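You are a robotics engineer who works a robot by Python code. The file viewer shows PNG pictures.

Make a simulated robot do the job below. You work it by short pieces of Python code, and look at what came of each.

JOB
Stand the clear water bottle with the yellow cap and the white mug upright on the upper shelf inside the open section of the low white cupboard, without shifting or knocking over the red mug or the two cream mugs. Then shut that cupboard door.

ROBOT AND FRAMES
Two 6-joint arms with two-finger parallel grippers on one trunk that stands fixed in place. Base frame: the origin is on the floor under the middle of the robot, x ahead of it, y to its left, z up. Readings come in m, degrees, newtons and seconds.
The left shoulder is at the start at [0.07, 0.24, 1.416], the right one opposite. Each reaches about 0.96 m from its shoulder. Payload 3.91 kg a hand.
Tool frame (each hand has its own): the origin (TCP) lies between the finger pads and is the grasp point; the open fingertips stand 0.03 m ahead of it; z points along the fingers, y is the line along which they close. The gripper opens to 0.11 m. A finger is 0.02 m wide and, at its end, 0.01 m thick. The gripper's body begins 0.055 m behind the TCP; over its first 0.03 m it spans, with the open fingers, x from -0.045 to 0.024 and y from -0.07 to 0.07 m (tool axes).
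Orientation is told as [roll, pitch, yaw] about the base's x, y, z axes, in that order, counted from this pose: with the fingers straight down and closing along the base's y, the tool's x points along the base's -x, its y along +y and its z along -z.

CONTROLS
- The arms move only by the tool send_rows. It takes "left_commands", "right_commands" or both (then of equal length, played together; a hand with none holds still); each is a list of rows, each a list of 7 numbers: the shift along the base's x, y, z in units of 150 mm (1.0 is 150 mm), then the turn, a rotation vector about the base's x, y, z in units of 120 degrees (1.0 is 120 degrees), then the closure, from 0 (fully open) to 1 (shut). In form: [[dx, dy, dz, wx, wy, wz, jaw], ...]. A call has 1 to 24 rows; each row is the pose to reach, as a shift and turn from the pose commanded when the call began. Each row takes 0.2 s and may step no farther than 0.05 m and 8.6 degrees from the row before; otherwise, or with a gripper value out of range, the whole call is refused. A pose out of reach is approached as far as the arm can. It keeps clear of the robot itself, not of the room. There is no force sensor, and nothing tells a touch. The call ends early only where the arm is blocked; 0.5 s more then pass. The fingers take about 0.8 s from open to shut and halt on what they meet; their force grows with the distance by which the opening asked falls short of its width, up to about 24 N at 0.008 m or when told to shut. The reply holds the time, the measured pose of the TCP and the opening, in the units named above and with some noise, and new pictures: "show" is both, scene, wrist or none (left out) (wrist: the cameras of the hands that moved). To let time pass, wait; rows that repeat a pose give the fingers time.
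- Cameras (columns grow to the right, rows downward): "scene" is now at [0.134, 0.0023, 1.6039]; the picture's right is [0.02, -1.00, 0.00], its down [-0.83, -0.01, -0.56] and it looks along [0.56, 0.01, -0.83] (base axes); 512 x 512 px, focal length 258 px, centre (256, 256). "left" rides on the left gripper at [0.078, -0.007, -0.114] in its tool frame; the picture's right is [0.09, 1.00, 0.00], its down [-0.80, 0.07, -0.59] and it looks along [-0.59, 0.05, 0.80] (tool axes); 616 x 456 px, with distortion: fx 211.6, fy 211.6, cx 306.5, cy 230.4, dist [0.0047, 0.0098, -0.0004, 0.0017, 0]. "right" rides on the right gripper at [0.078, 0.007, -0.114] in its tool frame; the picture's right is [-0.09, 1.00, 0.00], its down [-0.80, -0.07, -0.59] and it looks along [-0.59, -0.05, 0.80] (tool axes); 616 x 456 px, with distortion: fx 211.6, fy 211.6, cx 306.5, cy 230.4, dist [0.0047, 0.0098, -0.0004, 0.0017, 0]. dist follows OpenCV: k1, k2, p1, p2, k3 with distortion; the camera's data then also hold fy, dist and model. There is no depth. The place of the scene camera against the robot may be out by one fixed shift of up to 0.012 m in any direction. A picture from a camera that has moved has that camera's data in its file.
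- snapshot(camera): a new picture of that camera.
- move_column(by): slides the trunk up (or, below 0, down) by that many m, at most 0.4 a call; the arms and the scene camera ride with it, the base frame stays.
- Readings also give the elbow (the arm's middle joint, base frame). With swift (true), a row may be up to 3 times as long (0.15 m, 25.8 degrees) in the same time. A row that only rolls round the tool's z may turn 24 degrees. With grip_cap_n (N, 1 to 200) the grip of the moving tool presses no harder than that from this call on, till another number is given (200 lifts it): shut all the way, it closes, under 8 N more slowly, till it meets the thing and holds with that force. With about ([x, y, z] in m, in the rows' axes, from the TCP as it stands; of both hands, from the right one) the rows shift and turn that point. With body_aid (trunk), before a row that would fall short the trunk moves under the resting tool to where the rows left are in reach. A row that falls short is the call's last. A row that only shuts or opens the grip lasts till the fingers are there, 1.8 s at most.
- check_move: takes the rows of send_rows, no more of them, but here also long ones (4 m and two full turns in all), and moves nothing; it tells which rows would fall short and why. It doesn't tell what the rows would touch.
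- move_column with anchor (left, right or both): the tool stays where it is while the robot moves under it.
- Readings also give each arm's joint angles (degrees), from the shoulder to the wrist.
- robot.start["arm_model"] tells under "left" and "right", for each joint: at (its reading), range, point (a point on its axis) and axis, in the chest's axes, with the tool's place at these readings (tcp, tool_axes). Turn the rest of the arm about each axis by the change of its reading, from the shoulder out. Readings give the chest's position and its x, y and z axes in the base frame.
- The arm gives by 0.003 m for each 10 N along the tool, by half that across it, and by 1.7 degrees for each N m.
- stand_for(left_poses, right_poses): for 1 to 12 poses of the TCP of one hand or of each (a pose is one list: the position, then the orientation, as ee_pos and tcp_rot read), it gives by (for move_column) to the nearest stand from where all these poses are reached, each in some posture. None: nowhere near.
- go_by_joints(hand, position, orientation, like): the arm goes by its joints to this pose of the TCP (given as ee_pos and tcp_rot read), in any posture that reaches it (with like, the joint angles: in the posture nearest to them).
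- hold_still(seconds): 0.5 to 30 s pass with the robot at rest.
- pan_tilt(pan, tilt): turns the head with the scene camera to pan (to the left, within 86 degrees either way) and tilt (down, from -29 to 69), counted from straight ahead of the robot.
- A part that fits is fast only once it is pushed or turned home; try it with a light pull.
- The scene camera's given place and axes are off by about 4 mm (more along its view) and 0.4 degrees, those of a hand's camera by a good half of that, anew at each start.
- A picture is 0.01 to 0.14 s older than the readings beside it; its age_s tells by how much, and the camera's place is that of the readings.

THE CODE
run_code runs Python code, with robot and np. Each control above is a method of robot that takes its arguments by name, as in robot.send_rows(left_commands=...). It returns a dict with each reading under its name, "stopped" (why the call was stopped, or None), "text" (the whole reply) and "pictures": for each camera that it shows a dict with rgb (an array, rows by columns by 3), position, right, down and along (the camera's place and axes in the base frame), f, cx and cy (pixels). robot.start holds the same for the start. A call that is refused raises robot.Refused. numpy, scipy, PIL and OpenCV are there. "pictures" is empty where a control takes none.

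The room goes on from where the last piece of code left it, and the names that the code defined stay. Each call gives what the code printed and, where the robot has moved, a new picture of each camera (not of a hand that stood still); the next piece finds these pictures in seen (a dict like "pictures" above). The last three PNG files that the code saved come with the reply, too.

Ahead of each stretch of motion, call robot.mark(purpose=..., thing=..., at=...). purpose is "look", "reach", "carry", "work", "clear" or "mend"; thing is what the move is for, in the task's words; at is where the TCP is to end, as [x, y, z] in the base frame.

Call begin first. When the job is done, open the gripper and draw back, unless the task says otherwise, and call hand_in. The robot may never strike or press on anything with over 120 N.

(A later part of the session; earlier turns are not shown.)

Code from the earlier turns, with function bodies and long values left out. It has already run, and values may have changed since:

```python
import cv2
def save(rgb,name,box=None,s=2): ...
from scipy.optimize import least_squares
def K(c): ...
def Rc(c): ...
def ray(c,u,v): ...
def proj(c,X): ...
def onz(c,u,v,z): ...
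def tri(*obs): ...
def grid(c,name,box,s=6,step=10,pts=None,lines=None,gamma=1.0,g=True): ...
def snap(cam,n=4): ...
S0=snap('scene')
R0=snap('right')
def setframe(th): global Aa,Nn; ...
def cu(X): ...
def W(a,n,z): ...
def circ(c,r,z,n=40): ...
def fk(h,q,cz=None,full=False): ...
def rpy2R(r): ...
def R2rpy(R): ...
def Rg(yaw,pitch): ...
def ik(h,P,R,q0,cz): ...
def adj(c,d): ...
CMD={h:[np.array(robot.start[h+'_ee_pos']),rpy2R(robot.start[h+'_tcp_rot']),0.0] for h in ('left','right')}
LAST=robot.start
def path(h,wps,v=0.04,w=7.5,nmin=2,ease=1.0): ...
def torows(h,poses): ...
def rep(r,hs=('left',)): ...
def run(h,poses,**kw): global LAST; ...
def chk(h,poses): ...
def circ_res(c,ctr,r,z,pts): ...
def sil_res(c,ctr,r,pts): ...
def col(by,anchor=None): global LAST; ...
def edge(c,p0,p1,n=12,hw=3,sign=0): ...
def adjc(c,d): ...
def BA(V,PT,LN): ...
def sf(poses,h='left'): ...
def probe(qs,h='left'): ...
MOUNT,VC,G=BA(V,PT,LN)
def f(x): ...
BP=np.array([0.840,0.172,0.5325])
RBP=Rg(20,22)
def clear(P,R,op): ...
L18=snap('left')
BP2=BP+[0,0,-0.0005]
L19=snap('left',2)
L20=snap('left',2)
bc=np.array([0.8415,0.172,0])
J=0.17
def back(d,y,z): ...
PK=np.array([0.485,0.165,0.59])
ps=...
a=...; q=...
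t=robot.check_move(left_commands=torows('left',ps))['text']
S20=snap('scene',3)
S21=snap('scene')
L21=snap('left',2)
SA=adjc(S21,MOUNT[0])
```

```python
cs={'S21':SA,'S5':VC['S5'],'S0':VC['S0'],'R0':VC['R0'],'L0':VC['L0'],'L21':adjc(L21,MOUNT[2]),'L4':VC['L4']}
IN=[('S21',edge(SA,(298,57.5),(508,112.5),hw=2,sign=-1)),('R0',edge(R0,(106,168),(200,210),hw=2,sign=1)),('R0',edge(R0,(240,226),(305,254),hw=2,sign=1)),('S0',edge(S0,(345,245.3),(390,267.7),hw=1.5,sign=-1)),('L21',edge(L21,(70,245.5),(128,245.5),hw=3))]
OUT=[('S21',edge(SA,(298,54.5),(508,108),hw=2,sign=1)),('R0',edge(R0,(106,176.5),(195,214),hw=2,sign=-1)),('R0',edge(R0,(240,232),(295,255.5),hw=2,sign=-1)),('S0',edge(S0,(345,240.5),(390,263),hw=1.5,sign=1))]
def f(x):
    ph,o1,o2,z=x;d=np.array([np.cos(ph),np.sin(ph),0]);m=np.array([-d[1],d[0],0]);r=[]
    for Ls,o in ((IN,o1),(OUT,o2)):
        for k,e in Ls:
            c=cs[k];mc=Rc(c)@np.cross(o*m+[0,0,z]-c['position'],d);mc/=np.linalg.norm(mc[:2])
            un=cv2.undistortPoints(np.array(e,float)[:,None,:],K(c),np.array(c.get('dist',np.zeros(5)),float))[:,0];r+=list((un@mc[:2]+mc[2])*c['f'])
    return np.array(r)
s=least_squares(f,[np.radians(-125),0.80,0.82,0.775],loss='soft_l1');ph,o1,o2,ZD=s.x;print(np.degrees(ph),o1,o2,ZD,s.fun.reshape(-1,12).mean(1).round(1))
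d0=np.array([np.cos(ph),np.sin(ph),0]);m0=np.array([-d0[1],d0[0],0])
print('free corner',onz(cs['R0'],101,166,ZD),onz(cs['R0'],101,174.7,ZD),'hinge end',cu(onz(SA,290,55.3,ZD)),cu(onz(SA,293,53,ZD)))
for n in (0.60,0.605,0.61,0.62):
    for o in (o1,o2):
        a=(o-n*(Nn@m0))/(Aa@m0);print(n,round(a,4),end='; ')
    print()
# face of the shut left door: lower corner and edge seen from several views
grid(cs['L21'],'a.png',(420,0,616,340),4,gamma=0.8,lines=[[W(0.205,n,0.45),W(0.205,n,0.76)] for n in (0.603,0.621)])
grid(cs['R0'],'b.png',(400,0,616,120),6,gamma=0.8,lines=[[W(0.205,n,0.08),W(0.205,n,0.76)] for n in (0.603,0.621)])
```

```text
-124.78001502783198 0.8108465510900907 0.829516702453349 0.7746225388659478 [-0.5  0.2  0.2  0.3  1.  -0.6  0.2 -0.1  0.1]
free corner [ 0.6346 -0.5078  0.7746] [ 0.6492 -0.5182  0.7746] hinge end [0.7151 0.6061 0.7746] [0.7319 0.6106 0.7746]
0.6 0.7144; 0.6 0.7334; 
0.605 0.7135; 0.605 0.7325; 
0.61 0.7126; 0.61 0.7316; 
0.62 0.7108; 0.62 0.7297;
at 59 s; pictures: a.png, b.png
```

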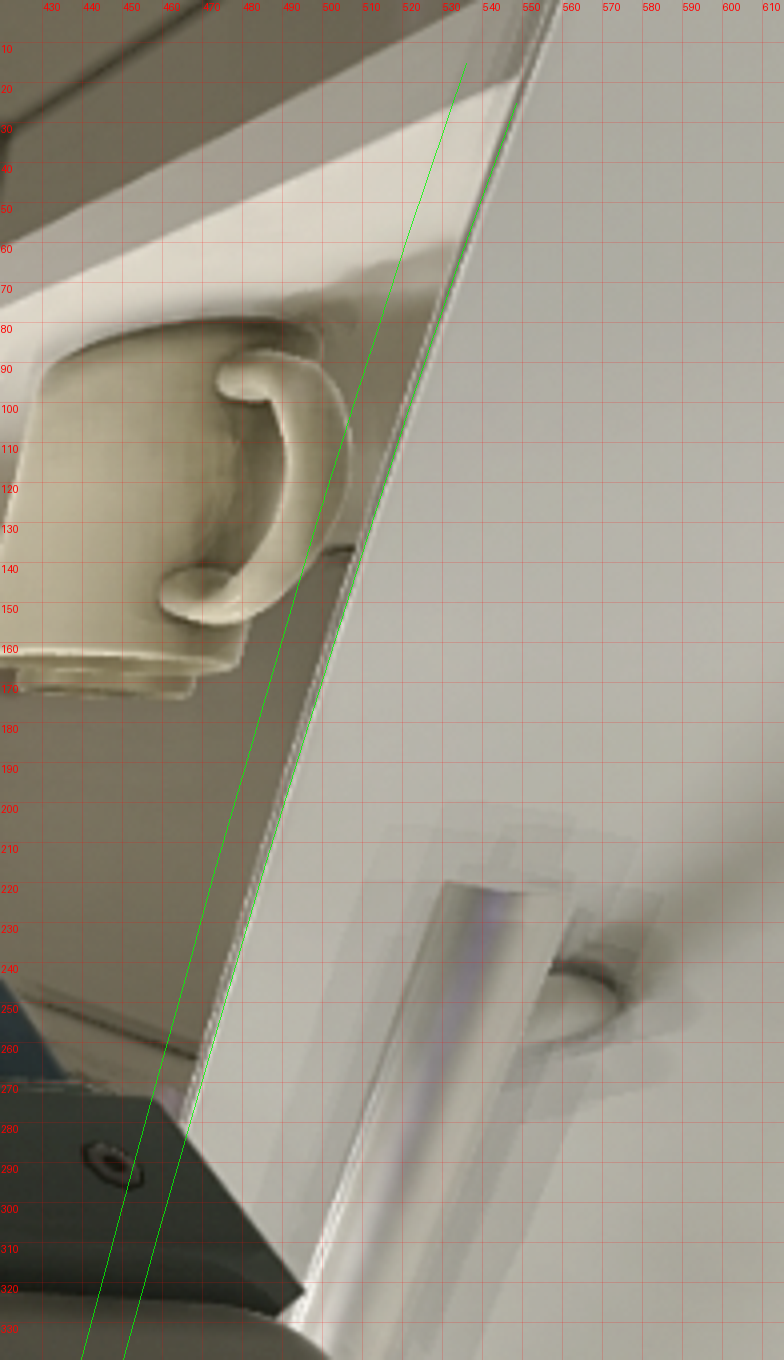

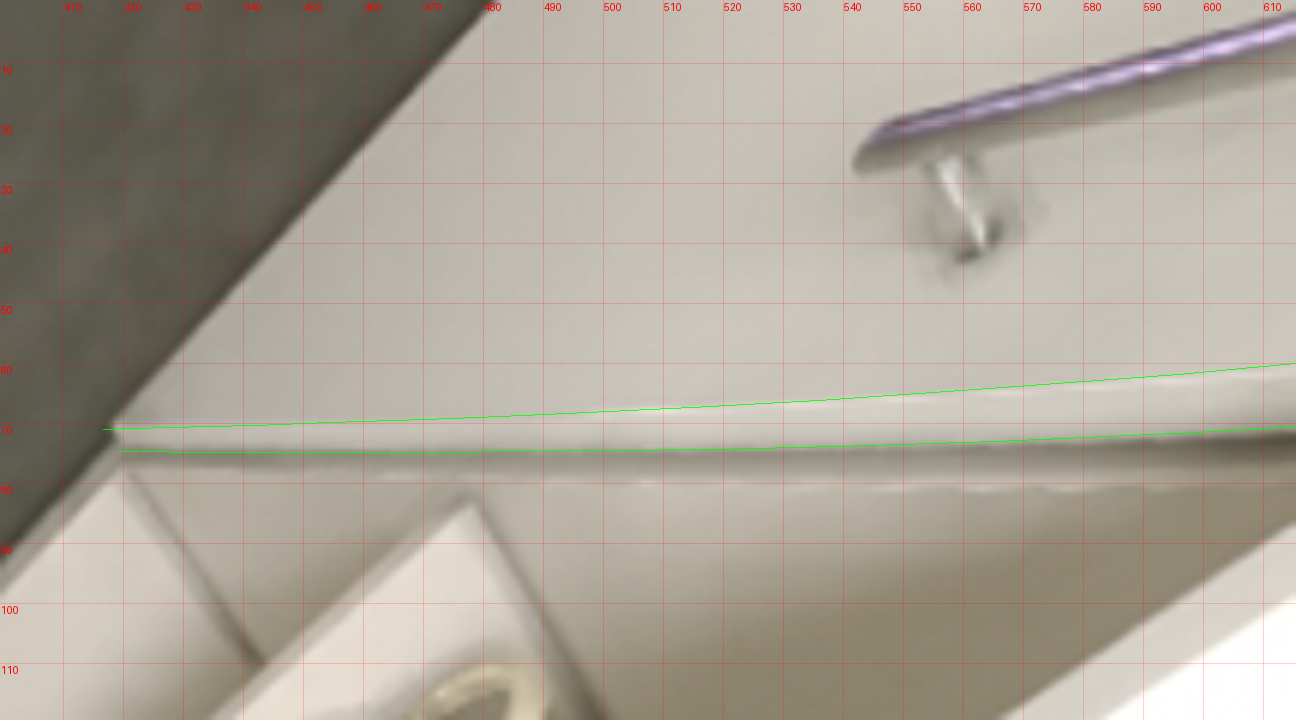

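```python
H=W(0.7325,0.605,0);PH0=np.degrees(G[0])+90;print(H)
def door_pose(th,rho,dl,zt=0.742,yaw=55,pitch=60):
    p=np.radians(PH0+th);d=np.array([np.cos(p),np.sin(p),0]);m=np.array([-d[1],d[0],0]);R=Rg(yaw,pitch)
    return (H+rho*d+dl*m+[0,0,zt]-0.03*R[:,2],R,1.0)
q=LAST['right_joint angles']
for th,rho,dl in [(100.4,0.31,0.04),(80,0.30,0.012),(60,0.29,0.012),(40,0.28,0.012),(20,0.27,0.011),(10,0.265,0.01),(0,0.26,0.008)]:
    P,R,_=door_pose(th,rho,dl);q,e,a=ik('right',P,R,q,1.21);print(th,P.round(3),q.round(0),round(e,4),fk('right',q,1.21,True)[2][[3,5]].round(2).tolist())
```

```text
[ 0.9455 -0.0928  0.    ]
100.4 [ 0.793 -0.383  0.768] [ 54.  17.   0.  27.  40. -74. -77.] 0.0 [[0.4, -0.36, 1.0], [0.74, -0.46, 0.93]]
80 [ 0.698 -0.286  0.768] [ 30.  13.   0.  71.  37. -86. -57.] 0.0 [[0.29, -0.33, 0.88], [0.64, -0.36, 0.93]]
60 [ 0.66  -0.191  0.768] [ 24.   4.   0.  83.  28. -89. -52.] 0.0 [[0.26, -0.26, 0.85], [0.61, -0.27, 0.93]]
40 [ 0.657 -0.092  0.768] [ 24.  -8.   0.  83.  16. -88. -51.] 0.0 [[0.25, -0.18, 0.85], [0.6, -0.17, 0.93]]
20 [ 0.688 -0.     0.768] [ 29. -17.   0.  71.   7. -82. -49.] 0.0 [[0.28, -0.12, 0.88], [0.63, -0.08, 0.93]]
10 [0.714 0.039 0.768] [ 35. -20.   0.  61.   5. -76. -47.] 0.0 [[0.31, -0.1, 0.9], [0.66, -0.04, 0.93]]
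0 [0.748 0.074 0.768] [ 43. -21.   0.  47.   6. -69. -45.] 0.0 [[0.34, -0.1, 0.94], [0.69, -0.0, 0.93]]
at 59 s; pictures: none, as the robot has not moved
```

```python
def dp(th,dl):
    u=np.clip((100.4-th)/100.4,0,1)
    return door_pose(th,0.31-0.065*u,dl,yaw=55+20*min(1,u*1.3),pitch=60-9*min(1,u*1.3))
q=LAST['right_joint angles']
for th,dl in [(100.4,0.04),(80,0.012),(60,0.012),(40,0.012),(30,0.012),(20,0.011),(10,0.01),(0,0.008)]:
    P,R,_=dp(th,dl);q,e,a=ik('right',P,R,q,1.21);print(th,P.round(3),q.round(0),round(e,4),fk('right',q,1.21,True)[2][[3,5]].round(2).tolist())
D0=dp(100.4,0.045)
robot.mark(purpose='reach',thing='cupboard door',at=D0[0].tolist())
r=col(0.36)
CMD['right']=[np.array(r['right_ee_pos']),rpy2R(r['right_tcp_rot']),0.0]
psA=path('right',[(np.array([0.68,-0.255,0.865]),Rg(25,78),0.6),(D0[0]+[-0.006,0.004,0.075],D0[1],1.0),D0],v=0.04)
q=LAST['right_joint angles']
for P,R,j in psA:
    q,e,a=ik('right',P,R,q,r['chest position'][2]);tip=P+0.03*R[:,2];print(tip.round(3),'off outer face',round(tip@m0-o2,3),q.round(0),round(e,4),round(j,2))
psB=[dp(th,0.012) for th in np.linspace(100.4,0,11)]
print(len(psA),robot.check_move(right_commands=torows('right',psA))['text'])
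print(robot.check_move(right_commands=torows('right',psA[1::2]+[psA[-1]]+psB))['text'])
```

```text
100.4 [ 0.793 -0.383  0.768] [ 54.  17.   0.  27.  40. -74. -77.] 0.0 [[0.4, -0.36, 1.0], [0.74, -0.46, 0.93]]
80 [ 0.701 -0.286  0.767] [ 32.  14.   0.  68.  41. -86. -64.] 0.0 [[0.29, -0.34, 0.88], [0.65, -0.37, 0.93]]
60 [ 0.667 -0.193  0.767] [ 26.   6.   0.  78.  37. -89. -63.] 0.0 [[0.27, -0.28, 0.85], [0.62, -0.29, 0.92]]
40 [ 0.669 -0.097  0.766] [ 27.  -4.   0.  75.  31. -89. -66.] 0.0 [[0.28, -0.21, 0.86], [0.63, -0.21, 0.92]]
30 [ 0.682 -0.053  0.766] [ 30.  -8.   0.  70.  29. -87. -68.] 0.0 [[0.29, -0.18, 0.87], [0.65, -0.17, 0.91]]
20 [ 0.702 -0.011  0.765] [ 34. -11.   0.  62.  28. -83. -70.] 0.0 [[0.31, -0.16, 0.89], [0.67, -0.13, 0.91]]
10 [0.729 0.026 0.765] [ 40. -13.   0.  51.  26. -77. -70.] 0.0 [[0.34, -0.15, 0.92], [0.7, -0.09, 0.91]]
0 [0.762 0.057 0.765] [ 49. -15.   0.  34.  27. -69. -72.] 0.0 [[0.38, -0.14, 0.97], [0.73, -0.06, 0.91]]
t 63.5 stopped None chest [0.0018, -0.0006, 1.2073]
left [0.4865, 0.1637, 0.9482] [-0.2, -67.6, -22.2] open 0.0911 q [-7.2, -3.7, 0.0, 138.7, 20.9, -68.0, -20.7] | cmd [0.485  0.165  0.9487] [ -0. -68. -22.]
right [0.6142, -0.1527, 0.8071] [0.0, 0.1, 0.1] open 0.1098 q [28.2, -11.2, 0.0, 87.1, -10.9, -115.3, 0.6] | cmd [ 0.6128 -0.1528  0.8095] [0.  0.  0.1]
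[ 0.618 -0.158  0.782] off outer face -0.232 [  29.  -10.    0.   86.  -10. -115.   -1.] 0.0 0.04
[ 0.627 -0.173  0.795] off outer face -0.216 [  30.   -8.    0.   87.   -8. -115.   -5.] 0.0 0.14
[ 0.641 -0.194  0.811] off outer face -0.192 [  32.   -5.    0.   88.   -4. -115.  -10.] 0.0 0.28
[ 0.657 -0.216  0.825] off outer face -0.167 [  33.   -2.    0.   88.    0. -114.  -15.] 0.0 0.41
[ 0.673 -0.237  0.834] off outer face -0.141 [  35.    2.    0.   86.    6. -112.  -20.] 0.0 0.53
[ 0.691 -0.259  0.836] off outer face -0.115 [  36.    5.    0.   84.   11. -108.  -25.] 0.0 0.63
[ 0.713 -0.283  0.835] off outer face -0.083 [  38.    9.    0.   80.   18. -104.  -31.] 0.0 0.72
[ 0.738 -0.309  0.833] off outer face -0.048 [ 40.  13.   0.  73.  25. -98. -40.] 0.0 0.81
[ 0.762 -0.333  0.831] off outer face -0.014 [ 43.  16.   0.  64.  32. -93. -50.] 0.0 0.9
[ 0.782 -0.353  0.826] off outer face 0.015 [ 47.  18.   0.  54.  37. -89. -59.] 0.0 0.96
[ 0.796 -0.366  0.821] off outer face 0.033 [ 51.  19.   0.  46.  39. -86. -66.] 0.0 0.99
[ 0.802 -0.37   0.81 ] off outer face 0.04 [ 52.  19.   0.  41.  39. -84. -69.] 0.0 1.0
[ 0.805 -0.372  0.778] off outer face 0.044 [ 54.  18.   0.  34.  39. -80. -73.] 0.0 1.0
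[ 0.806 -0.373  0.752] off outer face 0.045 [ 55.  18.   0.  28.  39. -75. -76.] 0.0 1.0
[ 0.806 -0.373  0.742] off outer face 0.045 [ 56.  17.   0.  24.  39. -73. -78.] 0.0 1.0
15 every row is in reach
every row is in reach
at 64 s; pictures: scene, right, left
```

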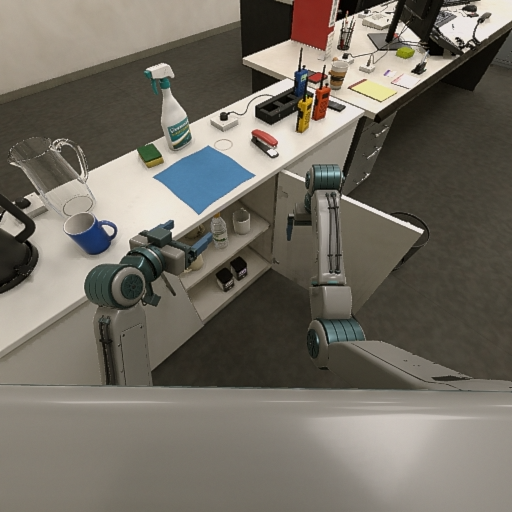

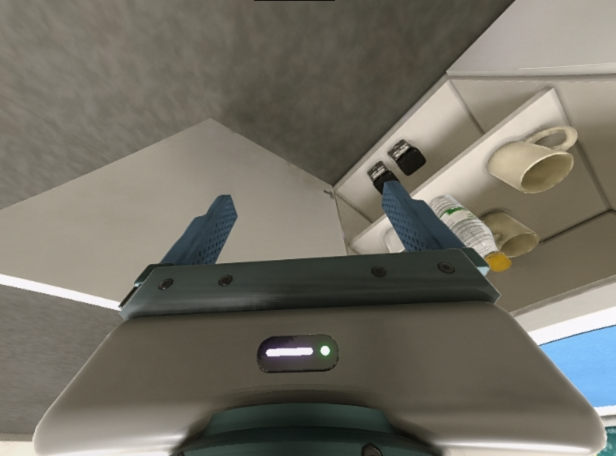

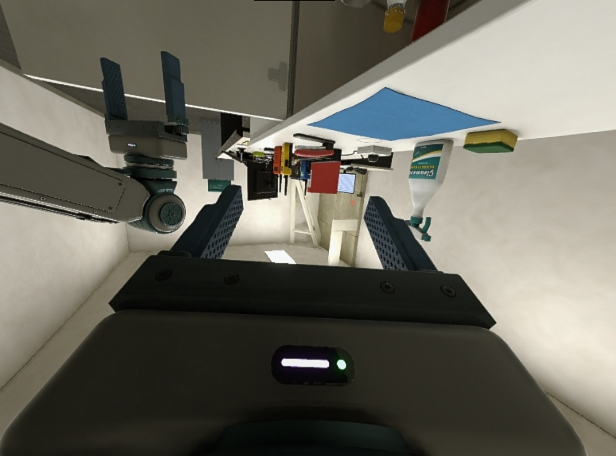

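```python
r=run('right',psA)
R22=snap('right',2);c=adjc(R22,MOUNT[1])
dl=lambda th,o,z:[H+o*np.array([-np.sin(np.radians(PH0+th)),np.cos(np.radians(PH0+th)),0])+k*np.array([np.cos(np.radians(PH0+th)),np.sin(np.radians(PH0+th)),0])+[0,0,z] for k in (0,0.525)]
grid(c,'a.png',(0,0,616,456),2,g=False,lines=[dl(100.4,0,ZD),dl(100.4,-0.018,ZD)])
```

```text
t 67.8 stopped None chest [0.0028, -0.0013, 1.2069]
right [0.7955, -0.3857, 0.7688] [0.0, -30.0, 54.7] open 0.0 q [53.5, 17.8, 0.0, 29.7, 39.6, -75.4, -75.3] | cmd [ 0.7971 -0.3854  0.768 ] [ -0. -30.  55.]
at 68 s; pictures: scene, right, a.png
```

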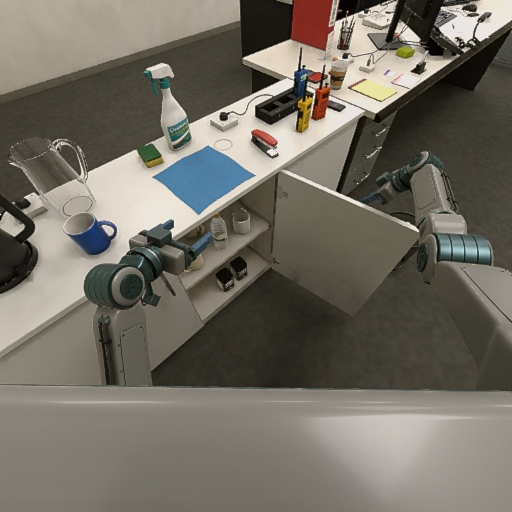

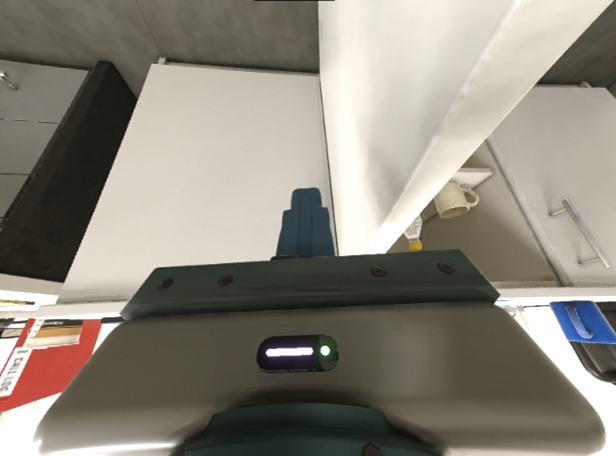

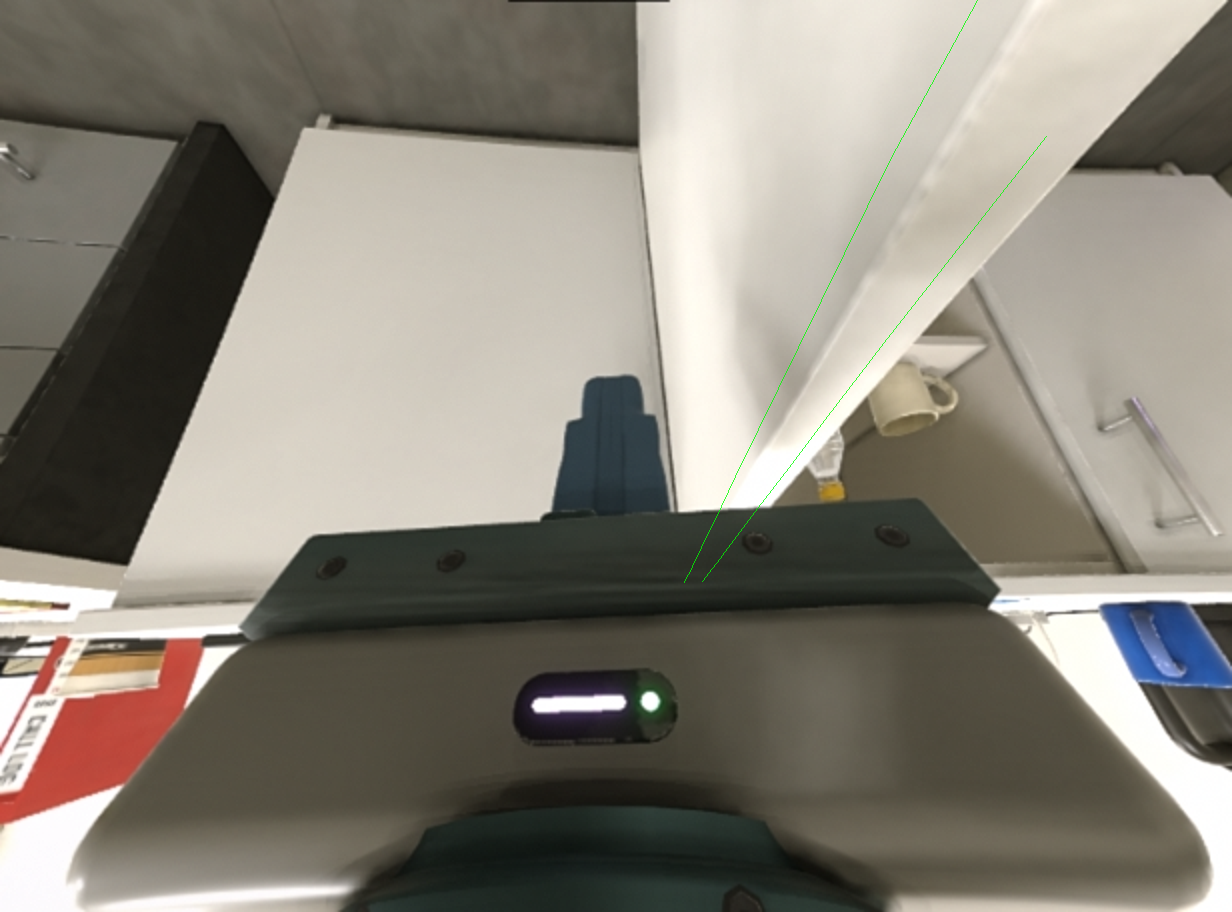

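```python
wps=[dp(96,0.018)]+[dp(th,0.012) for th in (85,72,60,48,36,24,14,5)]
psB=path('right',wps,v=0.024,ease=1.3)
t=robot.check_move(right_commands=torows('right',psB[::2]))['text'];print(len(psB),t)
assert 'every row' in t
if len(psB)>24:
    for v in np.arange(0.025,0.04,0.001):
        psB=path('right',wps,v=v,ease=1.3)
        if len(psB)<=24: break
print(len(psB))
robot.mark(purpose='work',thing='cupboard door',at=psB[-1][0].tolist())
r=run('right',psB)
S23=snap('scene');R23=snap('right',2);L23=snap('left',2)
grid(adjc(S23,MOUNT[0]),'a.png',(120,140,330,350),5.5,g=False,lines=[dl(5,0,ZD),dl(5,0,0.08),dl(0,0,0.08)])
grid(adjc(R23,MOUNT[1]),'b.png',(0,0,616,456),2,g=False,lines=[dl(5,0,ZD),dl(0,0,ZD)])
```

```text
23 every row is in reach
23
t 73.4 stopped None chest [0.0048, 0.0009, 1.2077]
right [0.7418, 0.0405, 0.7665] [0.0, -39.1, 75.0] open 0.0 q [42.5, -14.3, 0.0, 48.0, 25.7, -75.8, -69.7] | cmd [0.7432 0.0399 0.7653] [  0. -39.  75.]
at 73 s; pictures: scene, right, a.png, b.png
```

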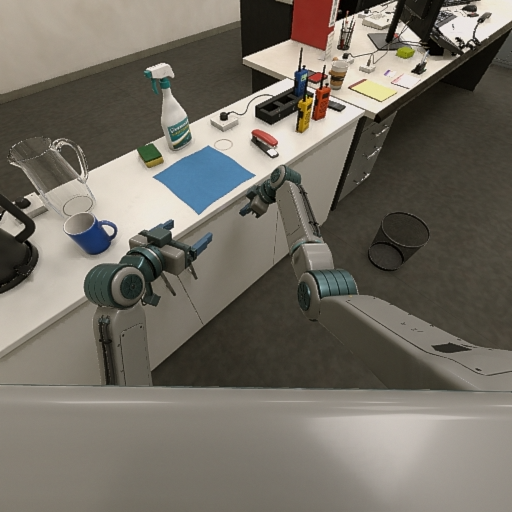

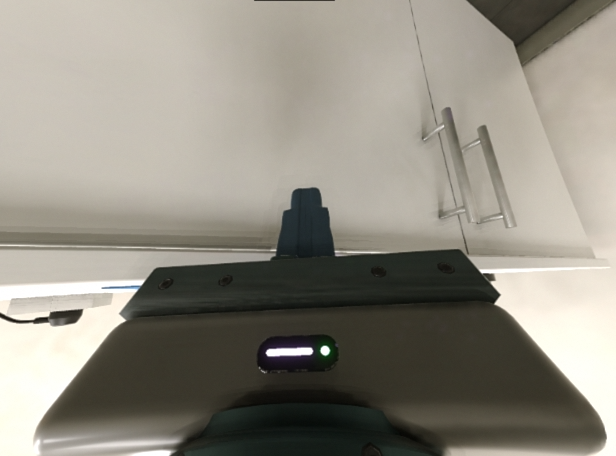

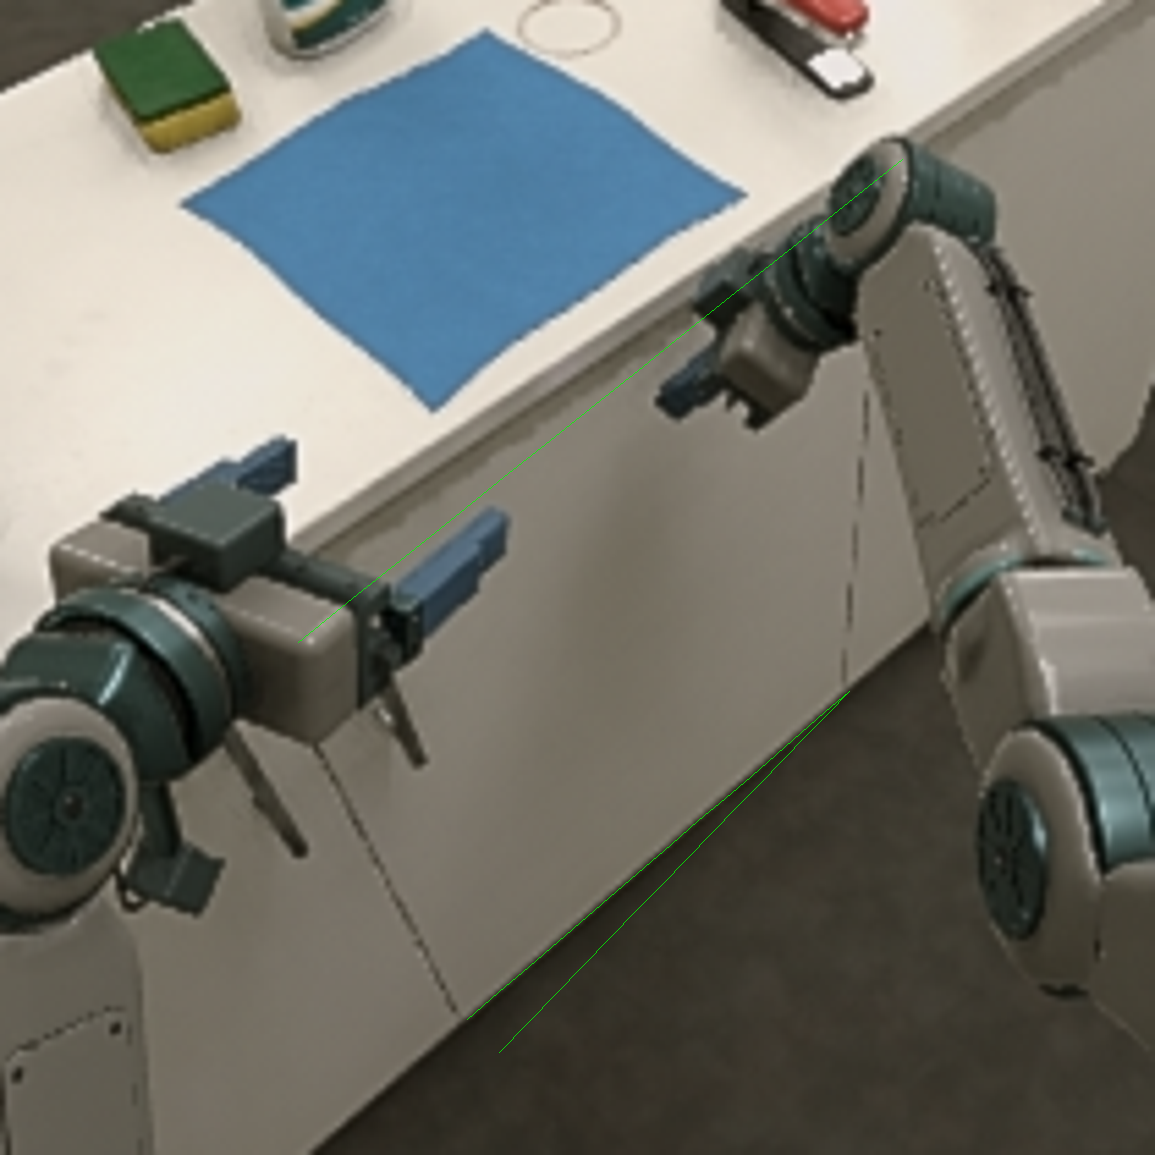

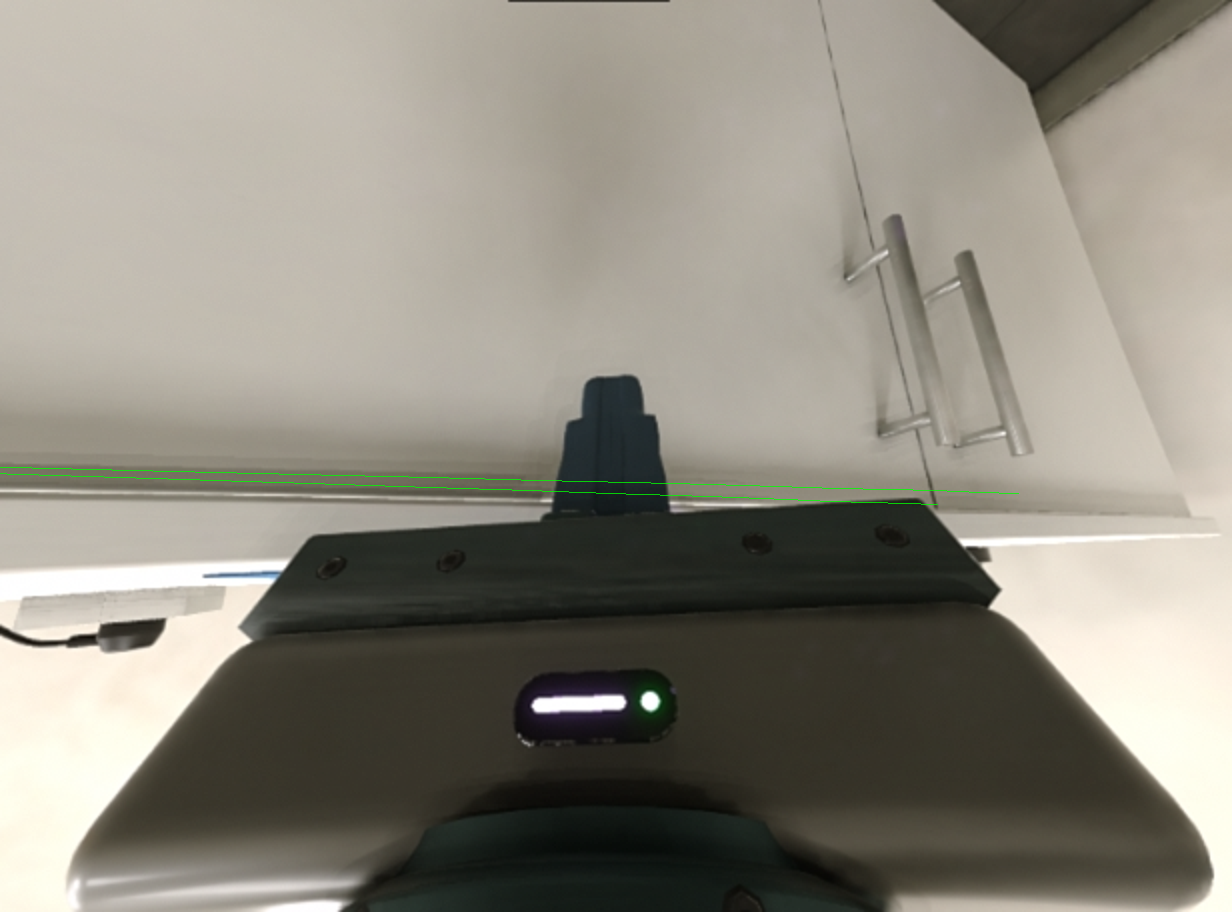

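```python
END=np.array([0.635,-0.11,0.875])
psC=path('right',[(CMD['right'][0]+[-0.04,-0.045,0.03],Rg(68,53),0.6),(END,Rg(48,58),0.0)],v=0.04)
t=robot.check_move(right_commands=torows('right',psC))['text'];print(len(psC),t)
assert 'every row' in t
robot.mark(purpose='clear',thing='cupboard door',at=END.tolist())
r=run('right',psC)
S24=snap('scene',6);R24=snap('right',3)
grid(S24,'a.png',(150,240,300,350),8,g=False,gamma=0.7)
grid(R24,'b.png',(150,0,616,280),3,g=False)
e1=edge(S24,(208,321),(266,273),hw=3);e2=edge(S24,(180,345.5),(200,328),hw=3);SA=adjc(S24,MOUNT[0])
print(cu([onz(SA,*p,0.082) for p in e1])[:,:2].T,cu([onz(SA,*p,0.082) for p in e2])[:,:2].T)
```

```text
8 every row is in reach
t 75.5 stopped None chest [0.0043, 0.0004, 1.2077]
right [0.6327, -0.1119, 0.8771] [0.1, -32.0, 48.1] open 0.1094 q [24.8, -8.4, 0.0, 100.5, 15.3, -101.9, -39.8] | cmd [ 0.635 -0.11   0.875] [ -0. -32.  48.]
[[0.2333 0.2682 0.3039 0.3403 0.3775 0.4154 0.4541 0.4936 0.534  0.5752
  0.6173 0.6603]
 [0.6062 0.6061 0.606  0.6059 0.6064 0.6063 0.6067 0.6066 0.6071 0.607
  0.6076 0.6075]] [[0.0545 0.0655 0.0767 0.0879 0.0992 0.1105 0.1219 0.1335 0.145  0.1567
  0.1685 0.1803]
 [0.6052 0.6054 0.6055 0.6056 0.6057 0.6059 0.606  0.6062 0.6063 0.6059
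  0.606  0.6061]]
at 75 s; pictures: scene, right, a.png, b.png
```

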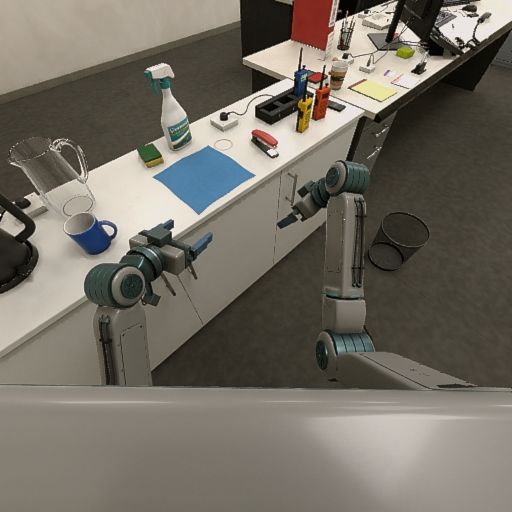

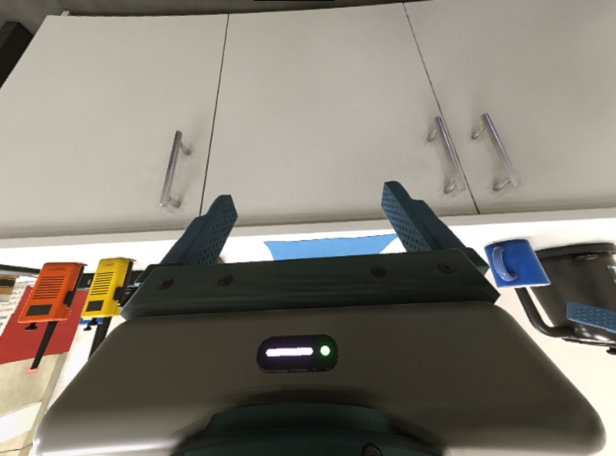

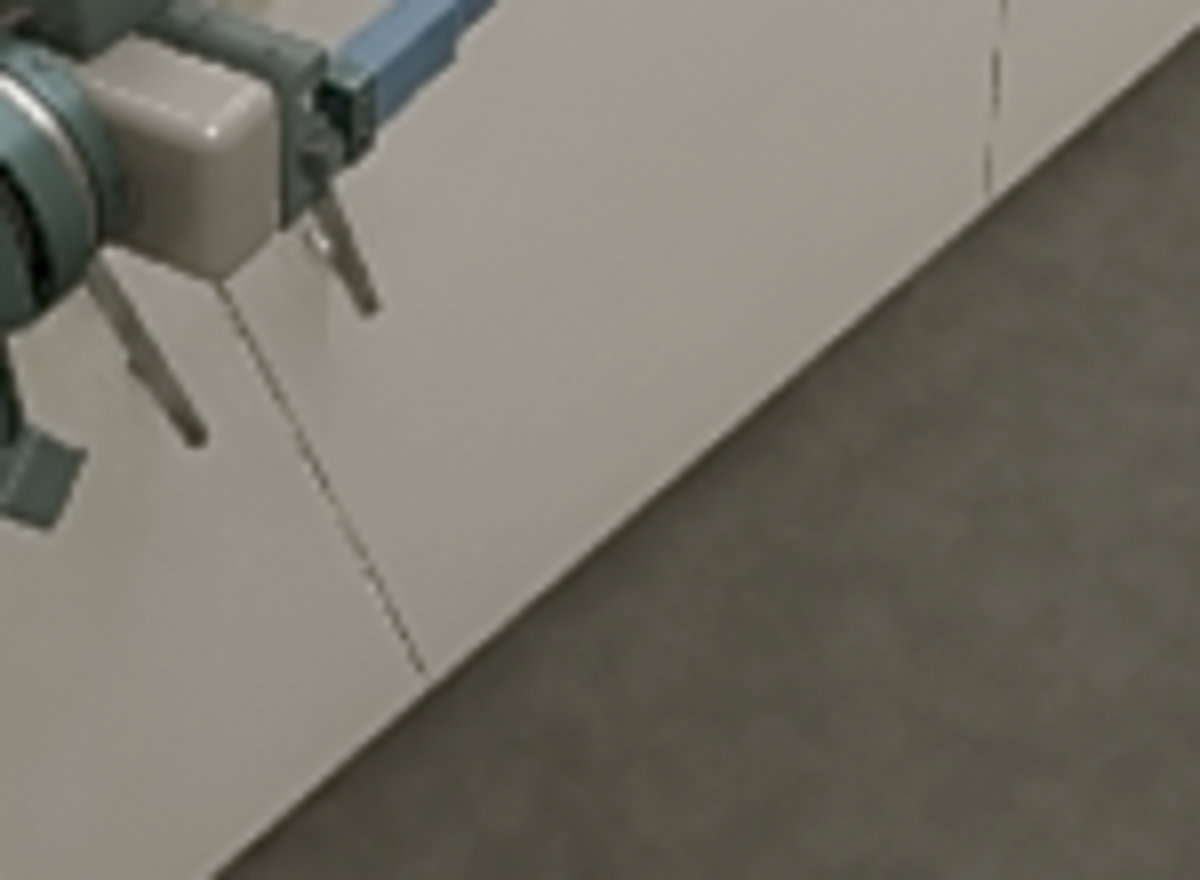

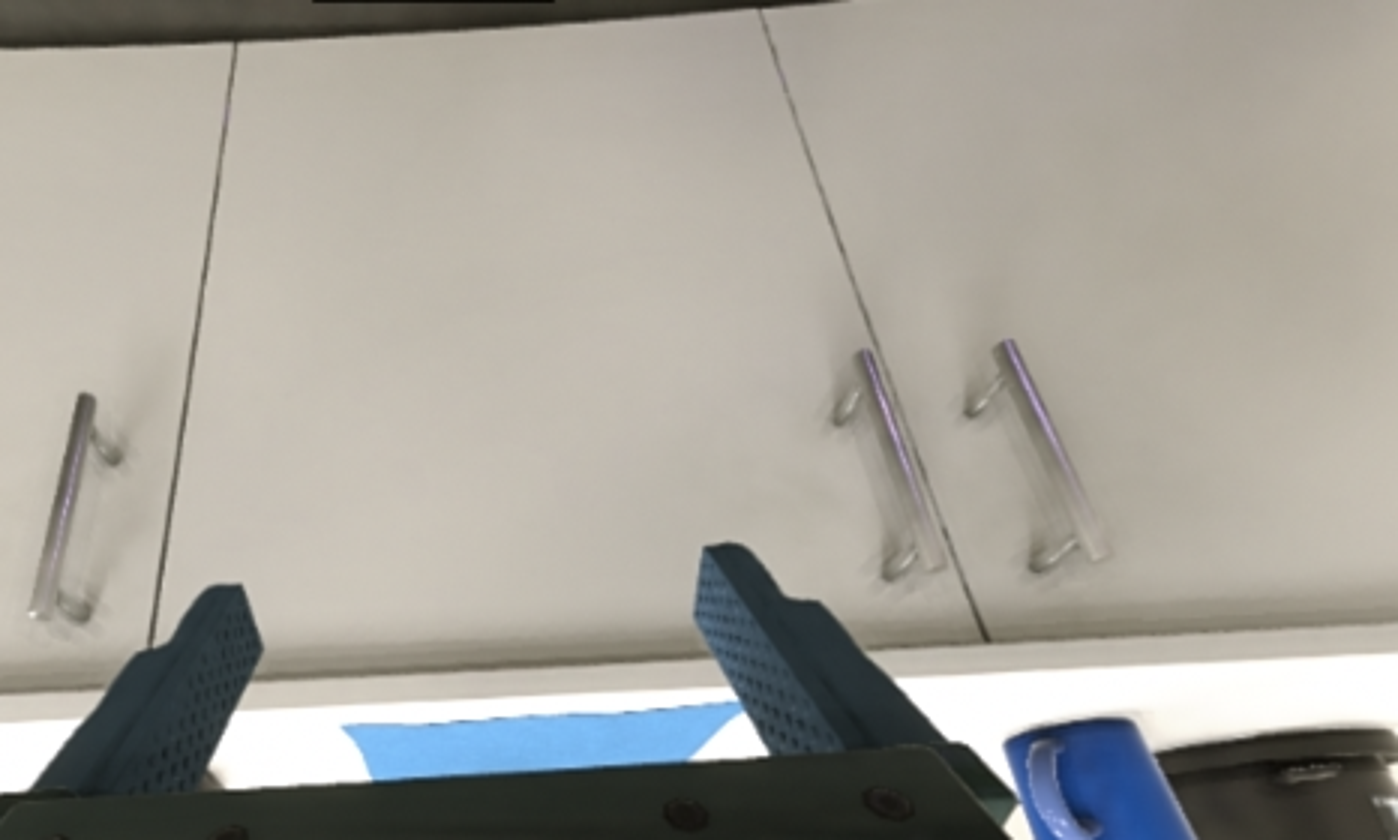

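Request:
hand_in()

```text
Handed in.
```

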